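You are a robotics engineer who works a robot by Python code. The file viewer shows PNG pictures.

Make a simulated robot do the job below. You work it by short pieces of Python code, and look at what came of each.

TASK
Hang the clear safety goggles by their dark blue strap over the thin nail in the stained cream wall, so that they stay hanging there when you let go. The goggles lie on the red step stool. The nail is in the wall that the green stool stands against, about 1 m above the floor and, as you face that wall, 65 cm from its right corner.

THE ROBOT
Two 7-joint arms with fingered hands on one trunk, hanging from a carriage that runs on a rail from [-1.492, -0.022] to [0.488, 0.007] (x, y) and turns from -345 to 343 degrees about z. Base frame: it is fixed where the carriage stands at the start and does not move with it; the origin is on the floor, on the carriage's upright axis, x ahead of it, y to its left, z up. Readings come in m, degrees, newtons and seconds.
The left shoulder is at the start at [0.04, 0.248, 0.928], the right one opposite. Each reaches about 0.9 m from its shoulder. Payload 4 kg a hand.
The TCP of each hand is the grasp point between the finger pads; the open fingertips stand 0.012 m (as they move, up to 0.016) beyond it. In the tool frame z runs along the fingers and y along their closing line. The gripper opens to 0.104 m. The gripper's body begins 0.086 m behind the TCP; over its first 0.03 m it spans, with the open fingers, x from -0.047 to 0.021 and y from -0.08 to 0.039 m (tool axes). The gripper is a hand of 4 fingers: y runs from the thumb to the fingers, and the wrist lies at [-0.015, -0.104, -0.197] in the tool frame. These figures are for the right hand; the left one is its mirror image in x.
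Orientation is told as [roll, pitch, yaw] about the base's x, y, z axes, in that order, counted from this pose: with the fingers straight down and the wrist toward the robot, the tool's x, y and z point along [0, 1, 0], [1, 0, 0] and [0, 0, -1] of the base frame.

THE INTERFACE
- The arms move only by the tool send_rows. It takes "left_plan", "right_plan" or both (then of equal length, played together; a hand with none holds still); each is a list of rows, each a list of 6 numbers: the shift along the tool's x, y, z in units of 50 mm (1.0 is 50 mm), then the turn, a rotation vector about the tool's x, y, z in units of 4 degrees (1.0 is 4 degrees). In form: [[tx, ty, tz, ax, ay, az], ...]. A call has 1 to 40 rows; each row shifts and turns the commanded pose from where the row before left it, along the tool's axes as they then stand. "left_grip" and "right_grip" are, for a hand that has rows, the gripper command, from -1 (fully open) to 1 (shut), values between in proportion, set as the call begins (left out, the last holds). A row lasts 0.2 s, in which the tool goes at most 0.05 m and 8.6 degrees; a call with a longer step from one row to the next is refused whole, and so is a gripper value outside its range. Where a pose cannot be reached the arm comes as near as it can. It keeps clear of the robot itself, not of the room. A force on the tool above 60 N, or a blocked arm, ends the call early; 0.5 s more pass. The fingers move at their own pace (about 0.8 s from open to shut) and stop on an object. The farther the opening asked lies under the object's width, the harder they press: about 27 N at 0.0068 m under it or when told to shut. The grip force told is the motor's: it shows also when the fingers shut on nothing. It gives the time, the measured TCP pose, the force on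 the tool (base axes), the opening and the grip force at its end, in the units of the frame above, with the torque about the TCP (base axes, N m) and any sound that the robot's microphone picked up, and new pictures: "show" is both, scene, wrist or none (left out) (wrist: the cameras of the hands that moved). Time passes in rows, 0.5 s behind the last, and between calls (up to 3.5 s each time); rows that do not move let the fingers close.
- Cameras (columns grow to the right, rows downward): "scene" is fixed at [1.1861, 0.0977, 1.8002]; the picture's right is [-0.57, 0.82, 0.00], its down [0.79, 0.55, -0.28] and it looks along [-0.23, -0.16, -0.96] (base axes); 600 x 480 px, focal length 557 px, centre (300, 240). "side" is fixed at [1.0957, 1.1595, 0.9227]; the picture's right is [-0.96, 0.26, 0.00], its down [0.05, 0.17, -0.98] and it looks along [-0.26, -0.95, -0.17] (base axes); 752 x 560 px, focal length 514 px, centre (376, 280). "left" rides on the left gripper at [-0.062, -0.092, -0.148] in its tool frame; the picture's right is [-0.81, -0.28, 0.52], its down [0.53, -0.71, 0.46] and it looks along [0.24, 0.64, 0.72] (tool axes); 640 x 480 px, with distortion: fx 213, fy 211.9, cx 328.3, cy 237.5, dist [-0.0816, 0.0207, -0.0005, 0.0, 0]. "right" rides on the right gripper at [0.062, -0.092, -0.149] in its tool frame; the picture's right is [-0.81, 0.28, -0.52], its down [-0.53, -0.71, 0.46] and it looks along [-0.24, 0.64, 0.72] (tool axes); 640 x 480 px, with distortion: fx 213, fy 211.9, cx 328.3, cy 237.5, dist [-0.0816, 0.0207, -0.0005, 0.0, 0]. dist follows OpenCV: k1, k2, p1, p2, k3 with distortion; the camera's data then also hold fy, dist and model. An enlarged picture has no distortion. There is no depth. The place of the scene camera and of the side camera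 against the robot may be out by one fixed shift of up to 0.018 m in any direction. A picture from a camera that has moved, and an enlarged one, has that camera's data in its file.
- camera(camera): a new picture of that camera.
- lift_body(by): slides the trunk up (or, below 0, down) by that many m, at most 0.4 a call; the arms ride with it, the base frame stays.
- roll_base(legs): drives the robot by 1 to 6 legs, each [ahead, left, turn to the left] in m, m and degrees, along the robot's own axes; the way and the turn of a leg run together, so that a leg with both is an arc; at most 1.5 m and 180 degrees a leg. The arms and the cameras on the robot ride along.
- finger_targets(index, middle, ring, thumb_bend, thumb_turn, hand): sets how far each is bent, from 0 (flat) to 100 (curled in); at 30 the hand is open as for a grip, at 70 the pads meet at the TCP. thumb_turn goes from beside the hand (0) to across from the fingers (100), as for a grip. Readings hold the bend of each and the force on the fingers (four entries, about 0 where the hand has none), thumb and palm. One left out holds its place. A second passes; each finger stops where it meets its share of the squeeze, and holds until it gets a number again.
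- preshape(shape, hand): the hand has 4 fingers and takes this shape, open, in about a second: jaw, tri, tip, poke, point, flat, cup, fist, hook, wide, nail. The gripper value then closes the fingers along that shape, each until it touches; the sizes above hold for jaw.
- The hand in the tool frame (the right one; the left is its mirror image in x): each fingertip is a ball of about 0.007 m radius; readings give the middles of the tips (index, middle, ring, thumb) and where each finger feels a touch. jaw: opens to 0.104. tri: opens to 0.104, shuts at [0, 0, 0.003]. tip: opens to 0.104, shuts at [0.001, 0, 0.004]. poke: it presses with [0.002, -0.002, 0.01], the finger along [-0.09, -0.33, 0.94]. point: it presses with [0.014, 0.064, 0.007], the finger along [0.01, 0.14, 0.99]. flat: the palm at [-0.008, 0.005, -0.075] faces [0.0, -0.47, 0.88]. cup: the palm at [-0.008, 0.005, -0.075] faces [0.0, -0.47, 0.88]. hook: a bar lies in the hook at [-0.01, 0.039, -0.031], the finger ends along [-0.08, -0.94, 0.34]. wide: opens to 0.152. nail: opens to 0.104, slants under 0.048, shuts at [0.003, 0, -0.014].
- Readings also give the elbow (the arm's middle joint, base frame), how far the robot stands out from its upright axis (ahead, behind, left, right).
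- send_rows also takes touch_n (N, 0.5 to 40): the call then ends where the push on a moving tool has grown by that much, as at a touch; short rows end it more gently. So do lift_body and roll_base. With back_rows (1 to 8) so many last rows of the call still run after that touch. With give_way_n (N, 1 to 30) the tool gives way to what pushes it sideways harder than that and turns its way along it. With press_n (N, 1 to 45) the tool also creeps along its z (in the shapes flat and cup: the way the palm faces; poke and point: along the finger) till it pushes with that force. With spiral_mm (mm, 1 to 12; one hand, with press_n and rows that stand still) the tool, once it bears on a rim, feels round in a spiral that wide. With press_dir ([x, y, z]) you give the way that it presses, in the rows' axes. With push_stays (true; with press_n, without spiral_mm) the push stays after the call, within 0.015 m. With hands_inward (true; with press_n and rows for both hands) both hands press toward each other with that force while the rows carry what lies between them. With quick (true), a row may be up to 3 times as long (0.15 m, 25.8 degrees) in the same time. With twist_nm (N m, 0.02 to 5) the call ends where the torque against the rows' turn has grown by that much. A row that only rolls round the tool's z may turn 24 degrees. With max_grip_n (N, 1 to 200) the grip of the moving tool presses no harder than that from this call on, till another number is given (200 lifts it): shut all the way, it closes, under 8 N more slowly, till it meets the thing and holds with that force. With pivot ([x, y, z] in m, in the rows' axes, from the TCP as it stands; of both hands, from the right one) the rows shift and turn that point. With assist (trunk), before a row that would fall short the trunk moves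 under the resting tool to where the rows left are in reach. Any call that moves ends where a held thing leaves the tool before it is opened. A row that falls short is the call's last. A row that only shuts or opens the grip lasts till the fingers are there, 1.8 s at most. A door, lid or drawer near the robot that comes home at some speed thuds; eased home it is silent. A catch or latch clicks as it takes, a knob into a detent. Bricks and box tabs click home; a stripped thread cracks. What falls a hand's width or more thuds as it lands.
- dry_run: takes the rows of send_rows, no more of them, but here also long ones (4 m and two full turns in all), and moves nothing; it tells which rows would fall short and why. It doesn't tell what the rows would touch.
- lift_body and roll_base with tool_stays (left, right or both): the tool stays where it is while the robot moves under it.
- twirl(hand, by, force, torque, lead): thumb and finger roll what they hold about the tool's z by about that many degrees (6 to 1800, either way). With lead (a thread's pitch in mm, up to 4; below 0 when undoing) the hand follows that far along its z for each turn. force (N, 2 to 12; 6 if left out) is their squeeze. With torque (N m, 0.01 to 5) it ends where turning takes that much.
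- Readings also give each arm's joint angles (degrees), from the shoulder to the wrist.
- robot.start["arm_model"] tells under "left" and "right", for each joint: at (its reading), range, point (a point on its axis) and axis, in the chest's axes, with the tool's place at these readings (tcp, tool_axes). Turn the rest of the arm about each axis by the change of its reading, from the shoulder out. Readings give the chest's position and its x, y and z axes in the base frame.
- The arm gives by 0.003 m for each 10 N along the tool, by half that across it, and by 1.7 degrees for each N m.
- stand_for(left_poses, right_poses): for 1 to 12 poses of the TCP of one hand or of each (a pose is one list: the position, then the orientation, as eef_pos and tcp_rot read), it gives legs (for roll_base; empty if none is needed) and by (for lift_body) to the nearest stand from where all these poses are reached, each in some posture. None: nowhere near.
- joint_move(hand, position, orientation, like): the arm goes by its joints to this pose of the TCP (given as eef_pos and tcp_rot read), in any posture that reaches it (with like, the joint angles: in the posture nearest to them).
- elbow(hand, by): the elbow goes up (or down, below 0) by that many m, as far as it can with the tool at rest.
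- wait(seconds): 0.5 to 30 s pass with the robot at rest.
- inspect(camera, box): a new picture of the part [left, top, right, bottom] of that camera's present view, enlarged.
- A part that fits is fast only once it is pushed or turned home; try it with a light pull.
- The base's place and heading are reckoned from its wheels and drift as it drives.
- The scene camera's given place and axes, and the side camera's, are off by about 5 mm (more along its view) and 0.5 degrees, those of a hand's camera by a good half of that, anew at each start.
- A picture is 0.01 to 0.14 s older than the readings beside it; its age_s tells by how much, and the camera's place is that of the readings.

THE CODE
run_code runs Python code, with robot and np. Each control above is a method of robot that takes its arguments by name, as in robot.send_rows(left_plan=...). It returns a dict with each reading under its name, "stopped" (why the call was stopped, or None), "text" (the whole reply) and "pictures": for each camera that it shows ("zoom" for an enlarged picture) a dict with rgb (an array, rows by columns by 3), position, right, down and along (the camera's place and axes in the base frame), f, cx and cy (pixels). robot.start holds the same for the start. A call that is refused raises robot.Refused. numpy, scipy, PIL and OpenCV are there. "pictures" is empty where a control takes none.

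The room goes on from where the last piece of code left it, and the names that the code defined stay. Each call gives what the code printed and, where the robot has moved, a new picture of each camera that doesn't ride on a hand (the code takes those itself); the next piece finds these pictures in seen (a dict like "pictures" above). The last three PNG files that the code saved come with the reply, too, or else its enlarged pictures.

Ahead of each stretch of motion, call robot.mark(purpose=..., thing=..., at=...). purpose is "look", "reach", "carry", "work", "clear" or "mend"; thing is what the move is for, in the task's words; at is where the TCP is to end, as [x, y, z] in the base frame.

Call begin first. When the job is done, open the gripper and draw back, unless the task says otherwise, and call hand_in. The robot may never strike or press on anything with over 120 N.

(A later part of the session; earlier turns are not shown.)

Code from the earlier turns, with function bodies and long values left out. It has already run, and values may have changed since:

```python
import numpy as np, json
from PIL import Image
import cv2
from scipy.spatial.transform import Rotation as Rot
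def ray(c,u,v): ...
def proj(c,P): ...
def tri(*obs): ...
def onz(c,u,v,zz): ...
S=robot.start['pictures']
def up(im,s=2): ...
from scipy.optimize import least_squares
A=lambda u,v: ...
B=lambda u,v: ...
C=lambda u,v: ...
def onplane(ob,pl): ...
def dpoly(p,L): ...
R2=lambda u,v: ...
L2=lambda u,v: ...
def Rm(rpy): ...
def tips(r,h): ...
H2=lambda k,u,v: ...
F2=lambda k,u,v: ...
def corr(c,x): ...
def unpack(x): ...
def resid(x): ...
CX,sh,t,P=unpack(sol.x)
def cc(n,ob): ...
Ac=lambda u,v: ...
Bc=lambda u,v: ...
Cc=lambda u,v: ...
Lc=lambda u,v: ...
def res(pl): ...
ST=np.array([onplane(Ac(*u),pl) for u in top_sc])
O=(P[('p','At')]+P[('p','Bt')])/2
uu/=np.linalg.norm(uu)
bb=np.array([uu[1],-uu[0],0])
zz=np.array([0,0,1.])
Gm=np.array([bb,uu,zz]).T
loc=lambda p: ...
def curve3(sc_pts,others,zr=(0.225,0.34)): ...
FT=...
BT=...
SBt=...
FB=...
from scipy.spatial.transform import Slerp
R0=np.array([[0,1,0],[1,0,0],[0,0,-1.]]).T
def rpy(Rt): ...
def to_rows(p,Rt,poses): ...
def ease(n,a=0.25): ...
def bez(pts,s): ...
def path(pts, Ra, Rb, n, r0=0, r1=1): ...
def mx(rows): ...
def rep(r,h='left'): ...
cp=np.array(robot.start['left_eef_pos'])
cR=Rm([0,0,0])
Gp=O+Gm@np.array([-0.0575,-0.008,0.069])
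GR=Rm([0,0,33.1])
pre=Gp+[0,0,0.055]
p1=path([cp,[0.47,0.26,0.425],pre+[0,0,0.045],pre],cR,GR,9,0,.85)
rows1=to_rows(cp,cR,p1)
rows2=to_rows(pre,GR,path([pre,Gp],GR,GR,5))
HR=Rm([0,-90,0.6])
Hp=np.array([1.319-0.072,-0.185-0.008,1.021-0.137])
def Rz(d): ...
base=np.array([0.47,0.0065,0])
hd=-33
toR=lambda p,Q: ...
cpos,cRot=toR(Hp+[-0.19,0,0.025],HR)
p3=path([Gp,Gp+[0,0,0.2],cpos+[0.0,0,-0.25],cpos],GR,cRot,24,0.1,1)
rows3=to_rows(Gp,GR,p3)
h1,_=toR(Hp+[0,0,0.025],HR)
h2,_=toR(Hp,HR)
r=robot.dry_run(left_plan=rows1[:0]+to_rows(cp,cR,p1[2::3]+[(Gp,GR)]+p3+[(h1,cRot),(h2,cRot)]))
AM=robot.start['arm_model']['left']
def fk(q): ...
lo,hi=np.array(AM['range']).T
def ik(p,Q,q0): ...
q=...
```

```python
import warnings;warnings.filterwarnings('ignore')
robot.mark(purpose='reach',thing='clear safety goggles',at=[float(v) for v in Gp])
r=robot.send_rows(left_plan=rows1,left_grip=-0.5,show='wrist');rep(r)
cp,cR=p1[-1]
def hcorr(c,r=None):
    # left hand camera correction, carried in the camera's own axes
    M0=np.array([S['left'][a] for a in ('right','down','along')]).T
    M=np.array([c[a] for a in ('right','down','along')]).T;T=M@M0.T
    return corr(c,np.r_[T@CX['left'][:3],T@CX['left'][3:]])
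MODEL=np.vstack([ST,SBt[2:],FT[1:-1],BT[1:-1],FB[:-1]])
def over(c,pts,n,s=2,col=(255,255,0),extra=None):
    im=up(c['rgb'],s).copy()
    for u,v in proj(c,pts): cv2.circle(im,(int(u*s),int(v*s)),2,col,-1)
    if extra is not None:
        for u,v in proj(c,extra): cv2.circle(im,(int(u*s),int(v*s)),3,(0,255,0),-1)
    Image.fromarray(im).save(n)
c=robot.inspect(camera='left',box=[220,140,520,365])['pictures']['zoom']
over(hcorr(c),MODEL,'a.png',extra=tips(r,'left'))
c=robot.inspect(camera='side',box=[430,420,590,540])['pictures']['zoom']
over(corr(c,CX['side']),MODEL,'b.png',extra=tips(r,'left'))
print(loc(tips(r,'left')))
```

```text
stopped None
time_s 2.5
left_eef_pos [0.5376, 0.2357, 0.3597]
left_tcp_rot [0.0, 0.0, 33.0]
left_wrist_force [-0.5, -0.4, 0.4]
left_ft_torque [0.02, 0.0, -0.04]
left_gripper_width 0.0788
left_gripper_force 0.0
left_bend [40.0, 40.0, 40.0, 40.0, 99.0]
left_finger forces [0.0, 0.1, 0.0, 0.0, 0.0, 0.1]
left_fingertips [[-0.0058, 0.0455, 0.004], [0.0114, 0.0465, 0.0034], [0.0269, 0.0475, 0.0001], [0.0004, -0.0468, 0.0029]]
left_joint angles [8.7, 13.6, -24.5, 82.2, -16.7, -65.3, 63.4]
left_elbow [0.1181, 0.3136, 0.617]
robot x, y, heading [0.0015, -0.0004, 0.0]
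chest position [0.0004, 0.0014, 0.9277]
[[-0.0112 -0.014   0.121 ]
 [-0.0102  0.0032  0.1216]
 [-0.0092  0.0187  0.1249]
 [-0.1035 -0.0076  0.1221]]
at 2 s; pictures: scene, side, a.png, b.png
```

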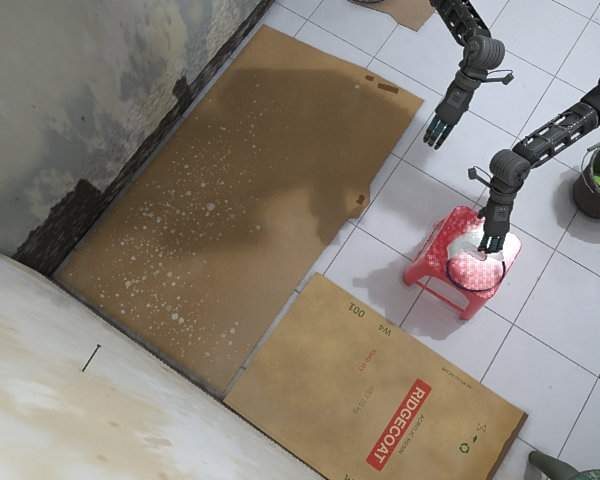

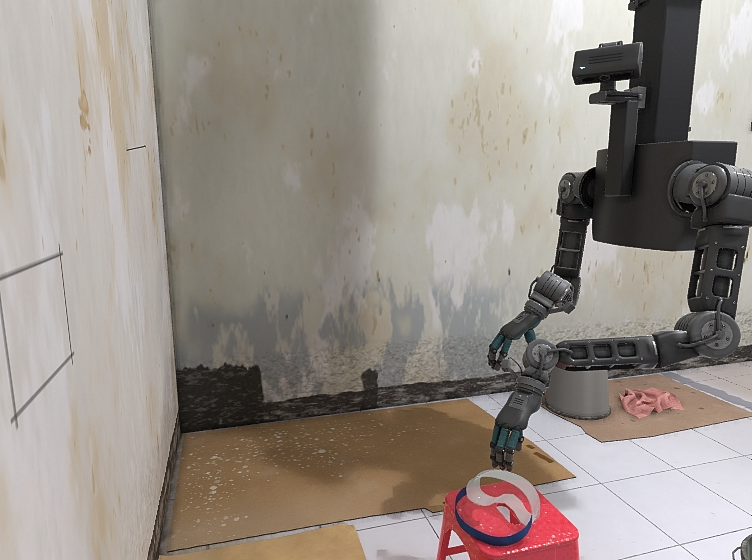

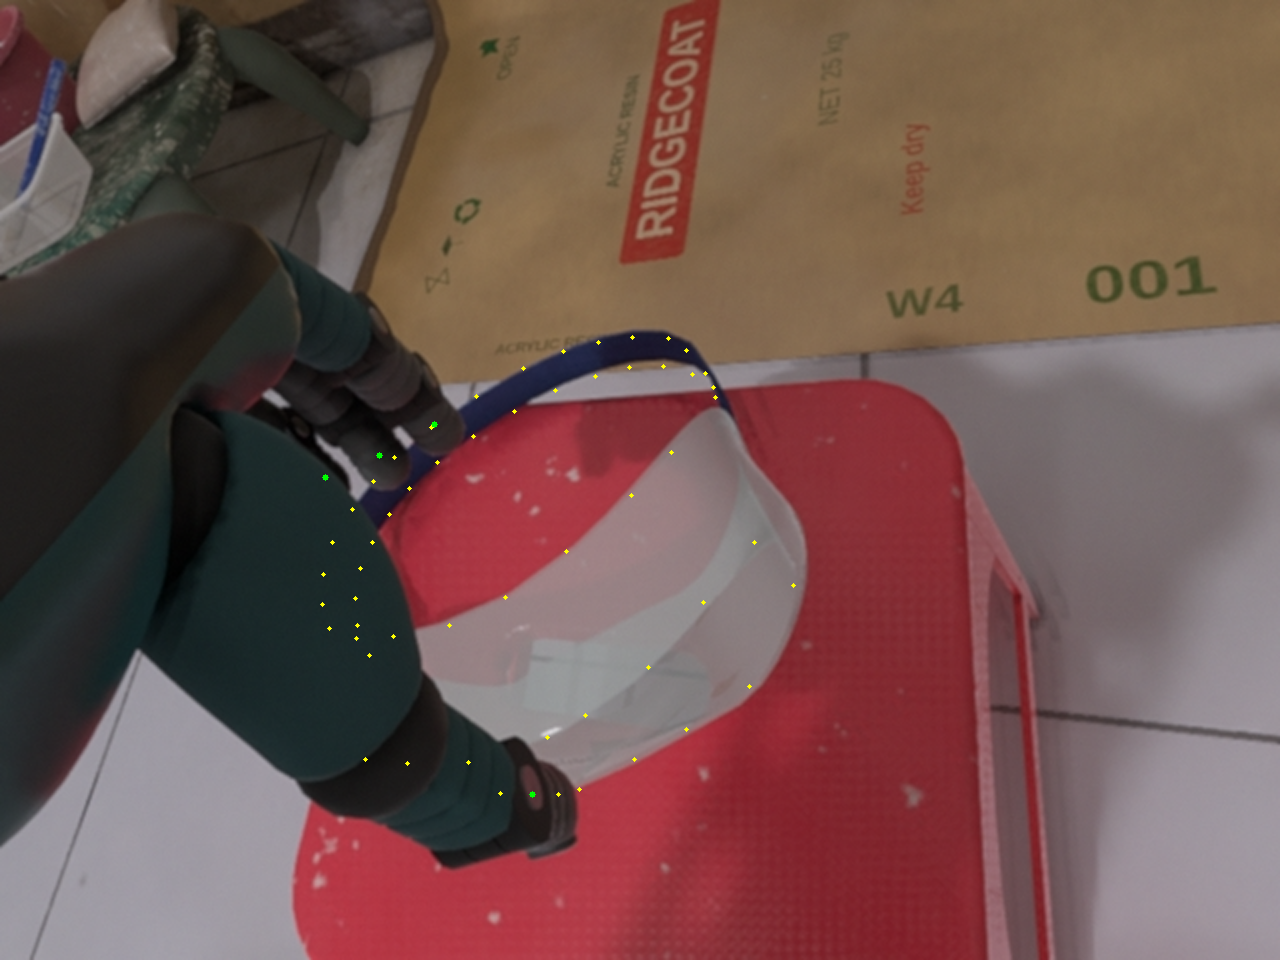

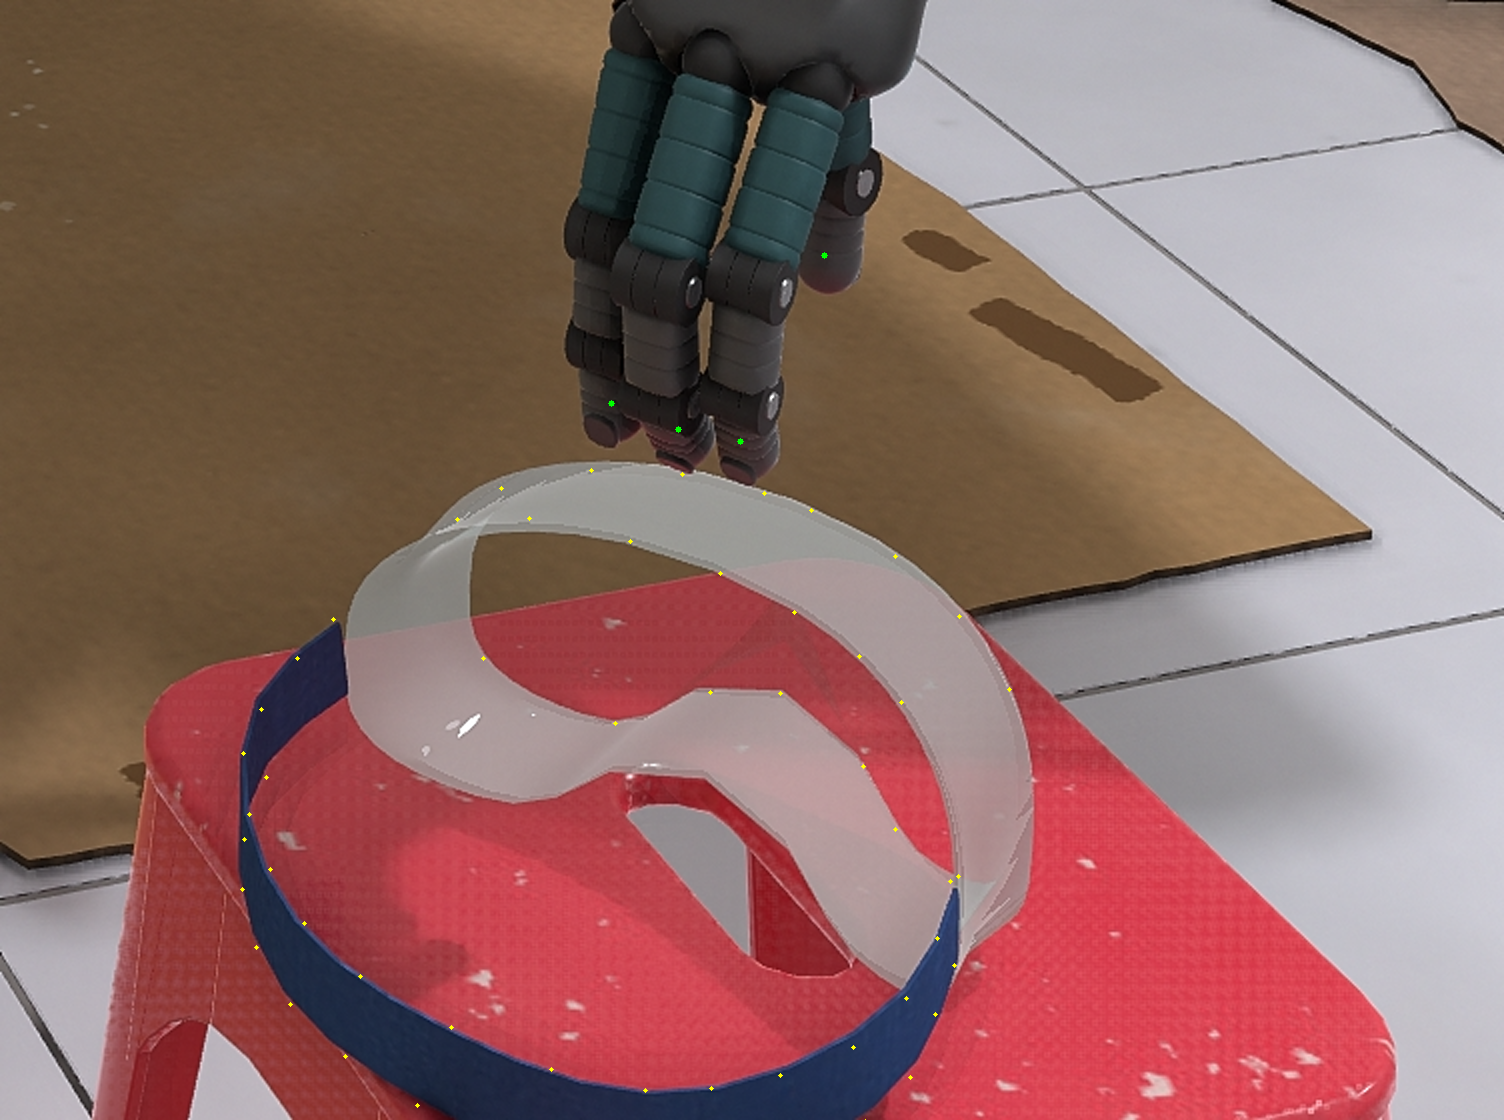

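```python
Gp=O+Gm@np.array([-0.058,-0.008,0.0655])
pp=path([cp,Gp],cR,GR,5)
r=robot.send_rows(left_plan=to_rows(cp,cR,pp));rep(r);cp,cR=pp[-1]
if r['stopped'] is None and np.linalg.norm(r['left_wrist_force'])<3:
    r=robot.send_rows(left_plan=[[0]*6],left_grip=1,max_grip_n=12);rep(r);print(r['text'])
c=robot.inspect(camera='left',box=[220,140,520,365])['pictures']['zoom']
over(hcorr(c),MODEL,'a.png',extra=tips(r,'left'))
c=robot.inspect(camera='side',box=[430,440,590,560])['pictures']['zoom']
over(corr(c,CX['side']),MODEL,'b.png',extra=tips(r,'left'))
print(loc(tips(r,'left')))
```

```text
stopped None
time_s 3.8
left_eef_pos [0.5366, 0.2347, 0.3002]
left_tcp_rot [0.0, 0.0, 33.0]
left_wrist_force [-1.0, 0.2, -0.2]
left_ft_torque [0.02, -0.01, 0.01]
left_gripper_width 0.0788
left_gripper_force 0.0
left_bend [40.0, 40.0, 40.0, 40.0, 99.0]
left_finger forces [0.1, 0.0, 0.1, 0.0, 0.0, 0.2]
left_fingertips [[-0.0058, 0.0455, 0.004], [0.0114, 0.0465, 0.0034], [0.0269, 0.0475, 0.0001], [0.0004, -0.0468, 0.0029]]
left_joint angles [11.8, 13.2, -29.5, 69.3, -18.5, -56.9, 71.1]
left_elbow [0.1321, 0.3062, 0.6216]
robot x, y, heading [0.0015, -0.0004, 0.0]
chest position [0.0003, 0.0015, 0.928]
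stopped None
time_s 5.9
left_eef_pos [0.5366, 0.2345, 0.3005]
left_tcp_rot [0.0, 0.0, 33.0]
left_wrist_force [-0.2, -1.5, 0.0]
left_ft_torque [0.01, 0.03, 0.02]
left_gripper_width 0.0397
left_gripper_force 8.4
left_bend [53.0, 59.0, 55.0, 52.0, 100.0]
left_finger forces [0.8, 0.4, 0.0, 0.0, 1.4, 0.1]
left_fingertips [[-0.0061, 0.029, 0.004], [0.0116, 0.0209, 0.0042], [0.0274, 0.0275, 0.0002], [0.0004, -0.0322, 0.0029]]
left_joint angles [11.8, 13.2, -29.4, 69.4, -18.4, -57.0, 71.0]
left_elbow [0.1312, 0.3071, 0.6217]
robot x, y, heading [0.0015, -0.0004, 0.0]
chest position [0.0003, 0.0013, 0.9279]
>> left_touch: [[-0.0083, 0.0236, 0.0038], [0.0079, 0.0151, 0.0041], -, [0.0015, -0.0244, 0.0028]]
time_s: 5.9
left_eef_pos: [0.5366, 0.2345, 0.3005]
left_tcp_rot: [0.0, 0.0, 33.0]
left_wrist_force: [-0.2, -1.5, 0.0]
left_mean force: [0.02, 0.0, 0.07]
left_ft_torque: [0.01, 0.03, 0.02]
left_gripper_width: 0.0397
left_gripper_force: 8.4
left_shape: jaw
left_bend: [53.0, 59.0, 55.0, 52.0, 100.0]
left_finger forces: [0.8, 0.4, 0.0, 0.0, 1.4, 0.1]
left_fingertips: [[-0.0061, 0.029, 0.004], [0.0116, 0.0209, 0.0042], [0.0274, 0.0275, 0.0002], [0.0004, -0.0322, 0.0029]]
left_touch: [[-0.0083, 0.0236, 0.0038], [0.0079, 0.0151, 0.0041], -, [0.0015, -0.0244, 0.0028]]
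left_joint angles: [11.8, 13.2, -29.4, 69.4, -18.4, -57.0, 71.0]
left_elbow: [0.1312, 0.3071, 0.6217]
right_eef_pos: [0.3875, 0.0061, 0.4735]
right_tcp_rot: [0.0, 0.0, 0.0]
right_wrist_force: [-0.9, -0.2, -0.2]
right_mean force: [-0.08, 0.0, -0.01]
right_ft_torque: [0.0, 0.0, -0.01]
right_gripper_width: 0.1036
right_gripper_force: 0.1
right_shape: jaw
right_bend: [30.0, 30.0, 30.0, 30.0, 97.0]
right_finger forces: [0.0, 0.1, 0.0, 0.0, 0.1, 0.1]
right_fingertips: [[0.0055, 0.0579, 0.0035], [-0.0108, 0.0592, 0.0038], [-0.0283, 0.0591, -0.0003], [-0.0003, -0.0591, 0.0023]]
right_joint angles: [-0.6, 8.0, -47.8, 112.3, -22.5, -80.9, 47.8]
right_elbow: [0.0572, -0.2708, 0.6003]
left joints allow a turn about the tool's z of: [60.0, -70.0]
trunk travel left (down, up): [-0.05, 0.713]
robot x, y, heading: [0.0015, -0.0004, 0.0]
stands out: [0.589, 0.094, 0.383, 0.345]
chest position: [0.0003, 0.0013, 0.9279]
chest axes: [[1.0, 0.0, 0.0], [0.0, 1.0, 0.0], [0.0, 0.0, 1.0]]
[[-0.0292 -0.0147  0.0618]
 [-0.0373  0.003   0.0616]
 [-0.0307  0.0188  0.0656]
 [-0.0904 -0.0081  0.0629]]
at 6 s; pictures: scene, side, a.png, b.png
```

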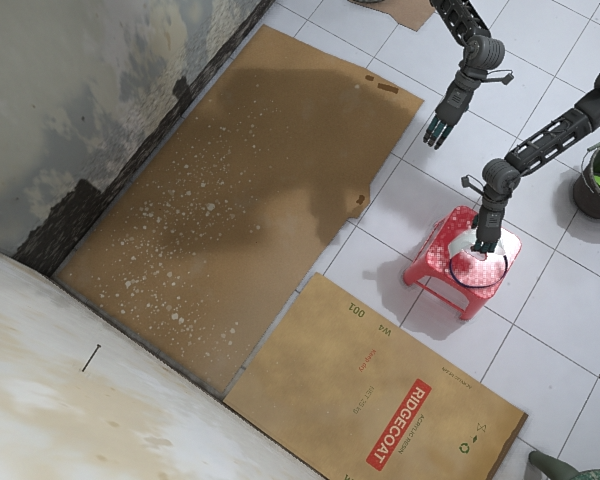

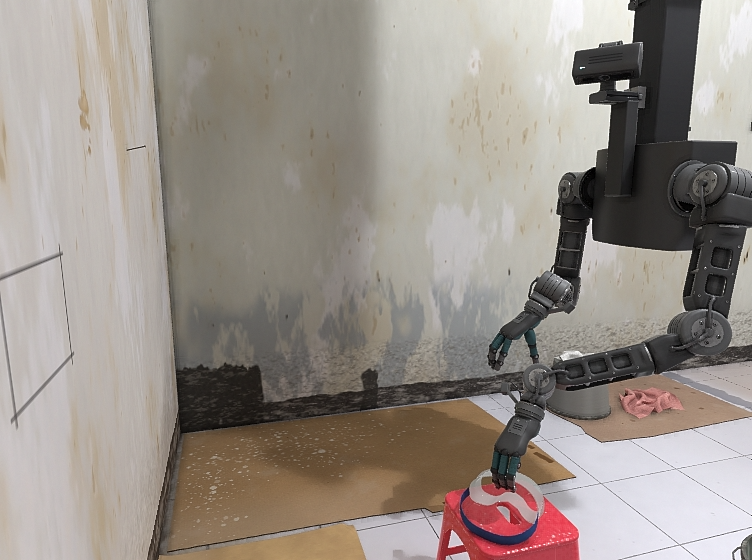

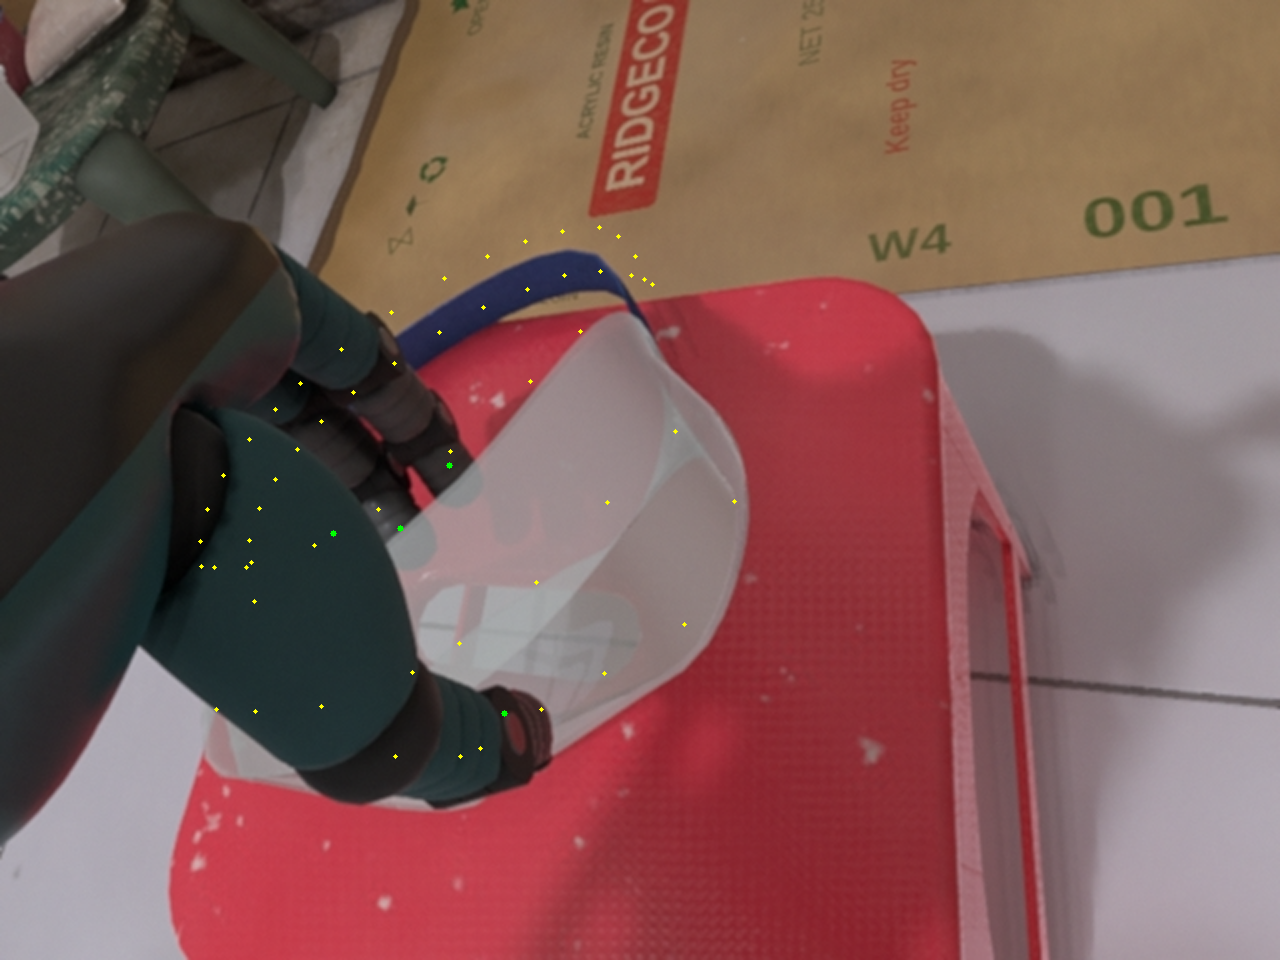

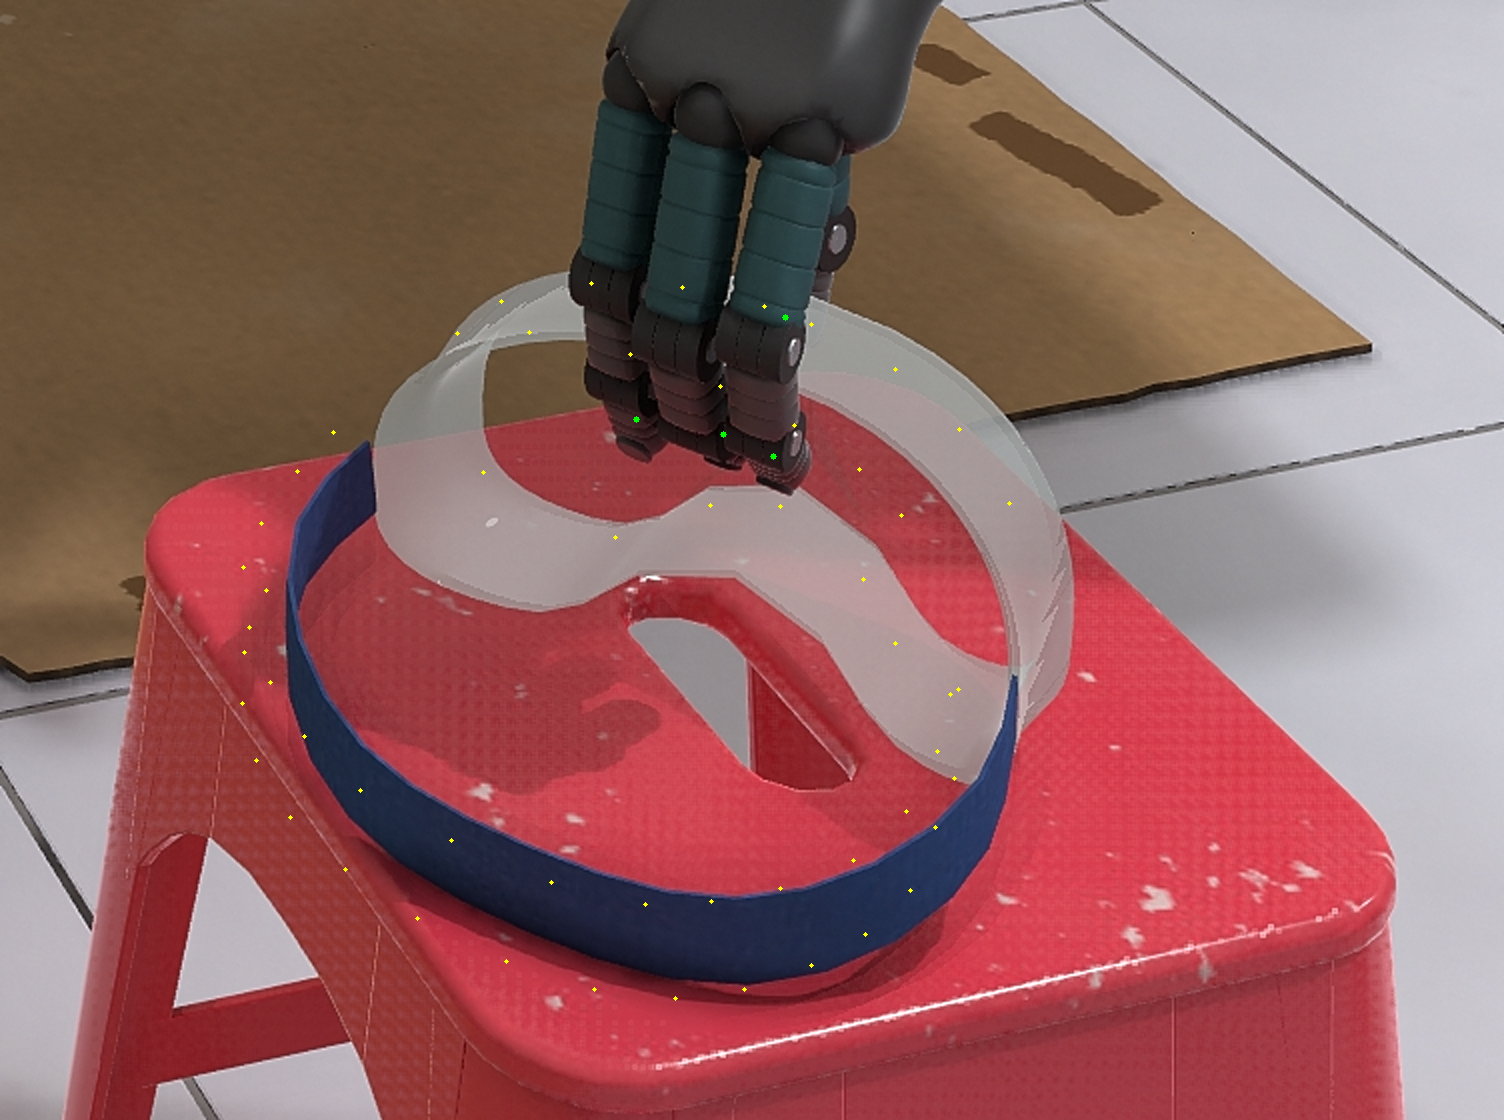

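```python
r=robot.send_rows(left_plan=[[0]*6],left_grip=1,max_grip_n=20);rep(r)
c=robot.inspect(camera='left',box=[220,140,520,365])['pictures']['zoom']
over(hcorr(c),MODEL,'a.png',extra=tips(r,'left'))
c=robot.inspect(camera='side',box=[430,440,590,560])['pictures']['zoom']
over(corr(c,CX['side']),MODEL,'b.png',extra=tips(r,'left'))
```

```text
stopped None
time_s 6.6
left_eef_pos [0.5363, 0.2343, 0.3001]
left_tcp_rot [0.0, 0.0, 33.0]
left_wrist_force [0.9, -0.3, 0.4]
left_ft_torque [0.01, 0.01, 0.03]
left_gripper_width 0.0369
left_gripper_force 16.7
left_bend [53.0, 60.0, 56.0, 55.0, 100.0]
left_finger forces [7.6, 5.7, 1.7, 0.0, 14.7, 0.1]
left_fingertips [[-0.0061, 0.029, 0.004], [0.0112, 0.0198, 0.0038], [0.0276, 0.0262, -0.0002], [-0.0009, -0.0281, 0.0024]]
left_joint angles [11.8, 13.1, -29.4, 69.4, -18.4, -56.9, 71.0]
left_elbow [0.1312, 0.3071, 0.6217]
robot x, y, heading [0.0015, -0.0004, 0.0]
chest position [0.0001, 0.0012, 0.9279]
>> left_touch: [[-0.0078, 0.0249, 0.0044], [0.0112, 0.0159, 0.0041], [0.0289, 0.0217, -0.0001], [0.0005, -0.0245, 0.0033]]
at 7 s; pictures: scene, side, a.png, b.png
```

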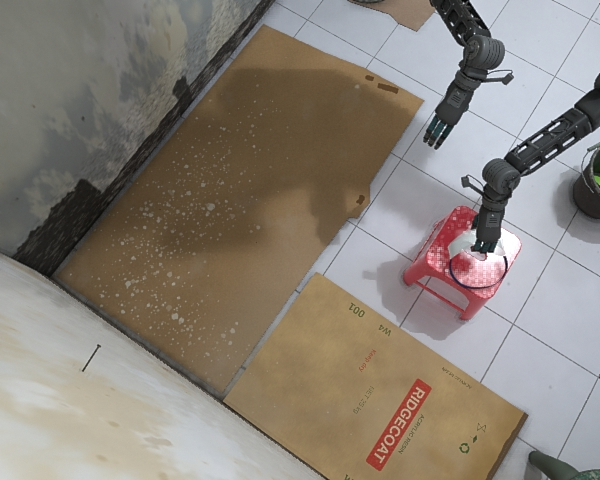

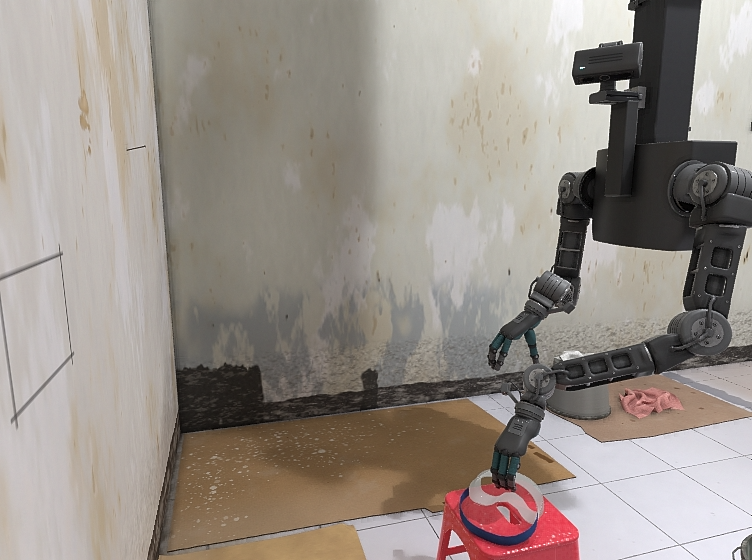

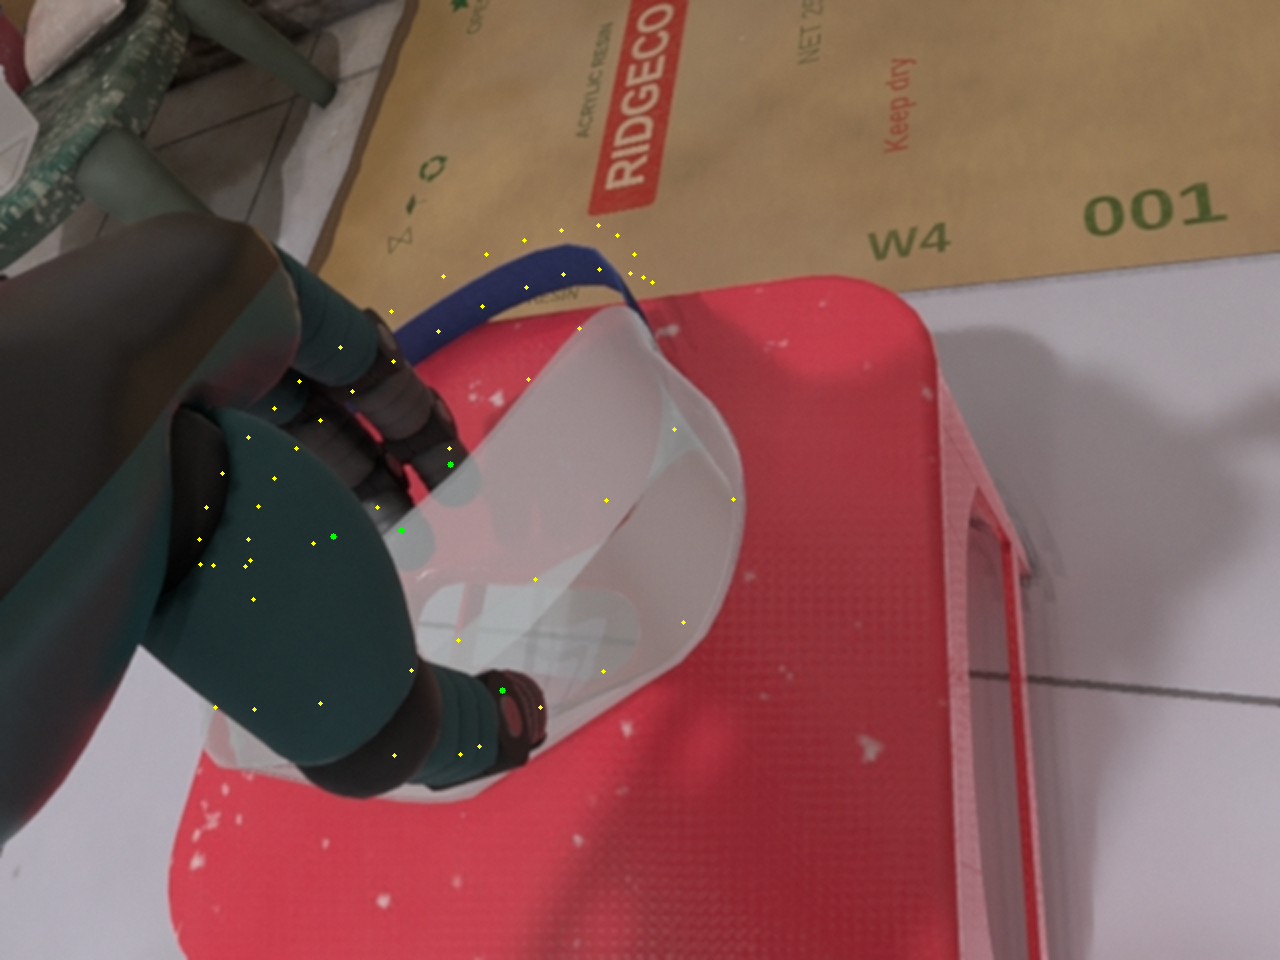

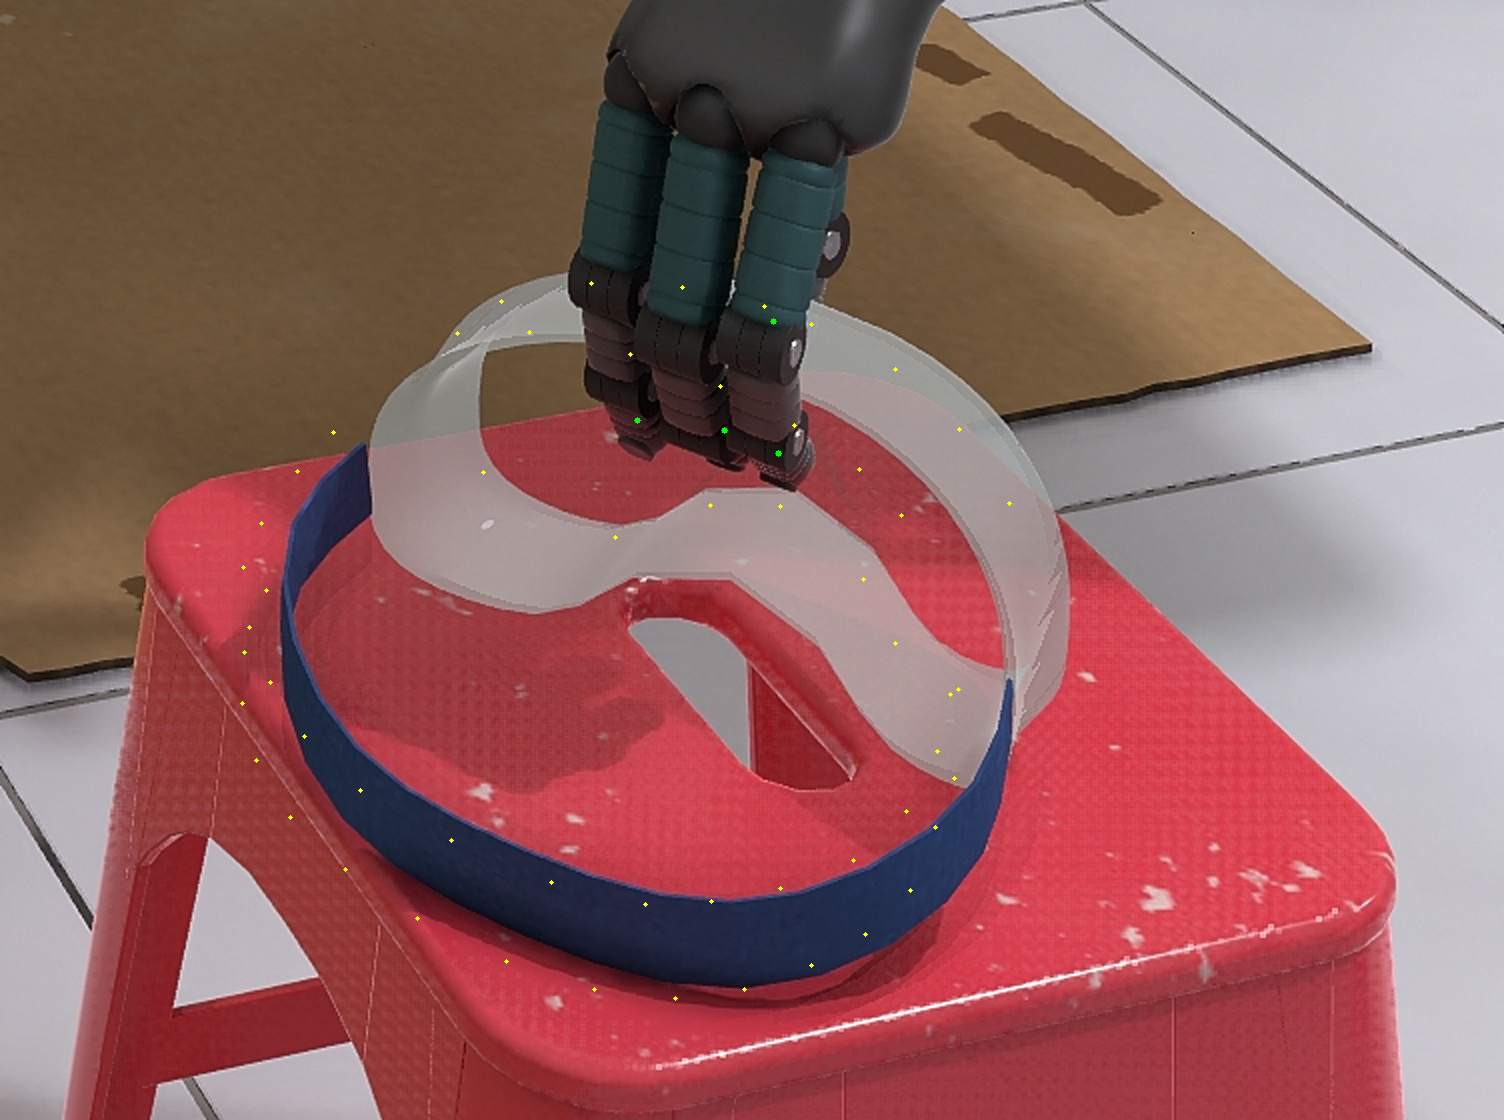

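```python
cs=corr(c,CX['side'])
feat={'At':(362,443),'Ab':(371,511),'Bt':(1009,680),'nosein':(731,574)}
def f(x):
    return np.concatenate([proj(cs,Rz(x[2])@(P[('p',k)]-O)+O+[x[0],x[1],0])[0]-np.array(uv)/2 for k,uv in feat.items()])
s=least_squares(f,[0,0,0]);print(s.x,s.fun)
Og=O+[s.x[0],s.x[1],0];Rg=Rz(s.x[2])@Gm   # goggle frame in the world
ML=loc(MODEL)
tp=np.array(r['left_eef_pos']);tR=Rm(r['left_tcp_rot'])
Tg_p=tR.T@(Og-tp);Tg_R=tR.T@Rg;print(Tg_p,Tg_R)
over(hcorr(robot.inspect(camera='left',box=[220,140,520,365])['pictures']['zoom']),Og+ML@Rg.T,'a.png')
# wanted goggle frame at the wall: b up, h away from the wall
wn=np.array([-np.cos(0.0108),-np.sin(0.0108),0]);Rw=np.array([[0,0,1.],np.cross(wn,[0,0,1.]),wn]).T;print(np.linalg.det(Rw))
NB,NH=P[('p','nb')],P[('p','nh')]
def tool_for(gap,above):
    # strap apex (b=0.0787) 'above' over the nail's base, underside 'gap' off the wall
    og=NB+wn*gap+[0,0,above-0.0787];Q=Rw@Tg_R.T;return og-Q@Tg_p,Q
print(tool_for(0.006,0.006))
hp,hQ=tool_for(0.19,0.04)
cpos,cRot=toR(hp,hQ);print(cpos)
p3=path([cp,cp+[0,0,0.2],cpos+[0.0,0,-0.25],cpos],cR,cRot,24,0.1,1)
rows3=to_rows(cp,cR,p3);print(mx(rows3))
print(robot.dry_run(left_plan=rows3+to_rows(cpos,cRot,[toR(*tool_for(0.006,0.04)),toR(*tool_for(0.006,0.006))]))['text'])
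allp=np.array([q+(Tg_p+ML@Tg_R.T)@Q.T for q,Q in p3]);print(allp[:,:,2].min(1)[:8],np.linalg.norm(allp[-1,:,:2],axis=1).max())
```

```text
[-0.0102  0.0003  5.0252] [-0.1826  0.4167 -0.098  -0.5236 -0.1366 -0.4926  0.4241  0.6376]
[0.0145 0.0502 0.0654] [[ 0.0893  0.996   0.    ]
 [ 0.996  -0.0893  0.    ]
 [ 0.      0.     -1.    ]]
0.9999999999999999
(array([ 1.2475, -0.1954,  0.8939]), array([[-0.0108,  0.001 ,  0.9999],
       [ 0.9959, -0.0893,  0.0108],
       [ 0.0893,  0.996 ,  0.    ]]))
[0.6088 0.1523 0.9279]
(24, np.float64(0.0325212919516848), np.float64(5.091363237680996))
every row is in reach
left fingertips at the last pose, as now bent (base frame): [[0.77, 0.249, 0.922], [0.76, 0.264, 0.915], [0.748, 0.275, 0.922], [0.764, 0.257, 0.866]]
[0.2373 0.2498 0.2696 0.2953 0.3286 0.3597 0.3914 0.4229] 0.7040054711670048
at 7 s; pictures: scene, side, a.png
```

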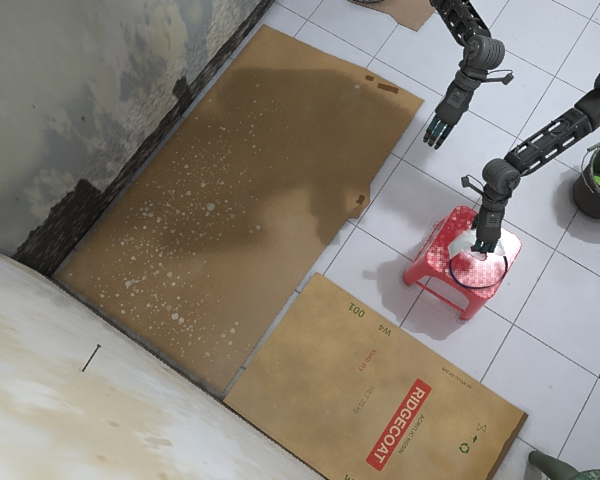

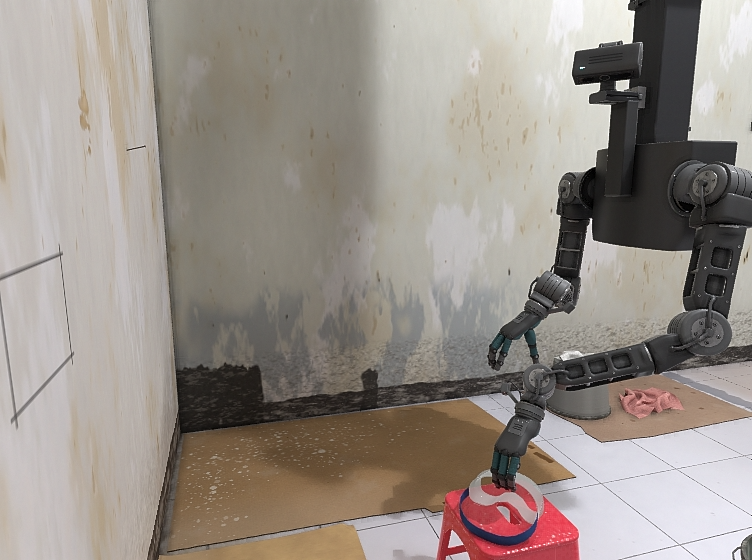

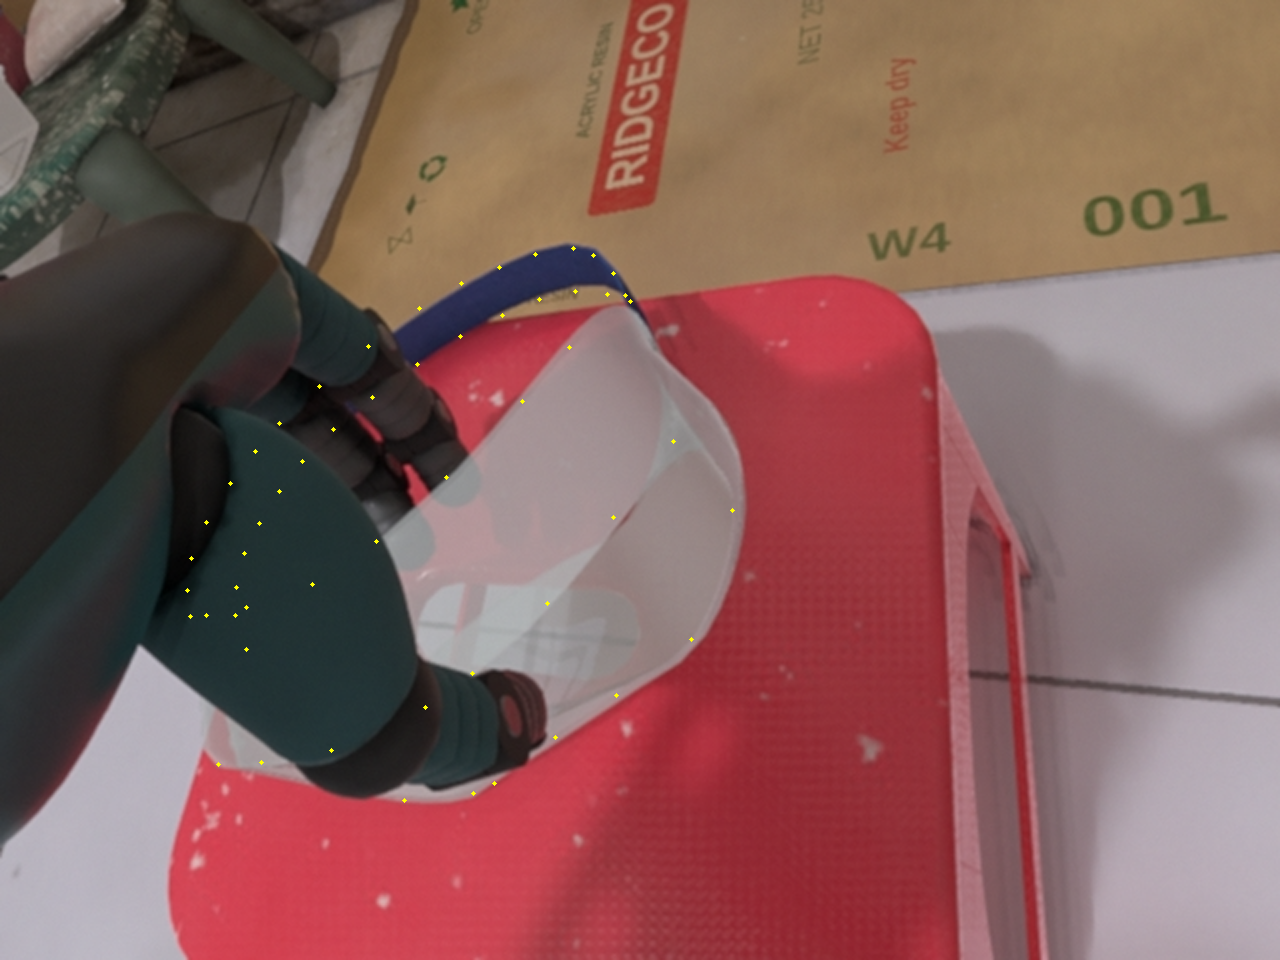

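```python
robot.mark(purpose='carry',thing='clear safety goggles',at=[float(v) for v in tool_for(0.006,0.006)[0]])
r=robot.send_rows(left_plan=rows3);rep(r);cp,cR=p3[-1]
def held(r):
    tp=np.array(r['left_eef_pos']);tR=Rm(r['left_tcp_rot']);return tp+(Tg_p+ML@Tg_R.T)@tR.T
def zoom_at(cam,pts,m=20):
    q=proj(corr(S[cam],CX[cam]),pts);a=q.min(0)-m;b=q.max(0)+m
    H,W=S[cam]['rgb'].shape[:2]
    box=[int(max(0,a[0])),int(max(0,a[1])),int(min(W,b[0])),int(min(H,b[1]))]
    return corr(robot.inspect(camera=cam,box=box)['pictures']['zoom'],CX[cam])
over(hcorr(robot.inspect(camera='left',box=[220,140,520,365])['pictures']['zoom']),held(r),'a.png')
over(zoom_at('side',held(r)),held(r),'b.png',extra=tips(r,'left'))
over(zoom_at('scene',held(r)),held(r),'c.png',extra=tips(r,'left'))
```

```text
stopped None
time_s 11.8
left_eef_pos [0.6095, 0.1532, 0.9276]
left_tcp_rot [89.0, -84.9, -55.1]
left_wrist_force [0.4, 0.0, -1.2]
left_ft_torque [-0.02, 0.05, 0.02]
left_gripper_width 0.0343
left_gripper_force 19.8
left_bend [54.0, 60.0, 56.0, 55.0, 100.0]
left_finger forces [9.8, 6.5, 3.3, 0.0, 19.7, 0.0]
left_fingertips [[-0.0057, 0.0279, 0.0036], [0.0112, 0.0198, 0.0038], [0.0281, 0.025, -0.0004], [-0.0009, -0.0292, 0.0033]]
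left_joint angles [38.0, 19.3, -48.9, 108.6, -79.0, -74.9, 62.5]
left_elbow [0.2508, 0.3358, 0.6934]
robot x, y, heading [0.0015, -0.0004, 0.0]
chest position [0.0002, 0.0015, 0.9277]
>> left_touch: [[-0.0077, 0.0237, 0.0046], [0.0099, 0.015, 0.0044], [0.0292, 0.0214, 0.0003], [-0.0004, -0.0241, 0.0032]]
at 12 s; pictures: scene, side, a.png, b.png, c.png
```

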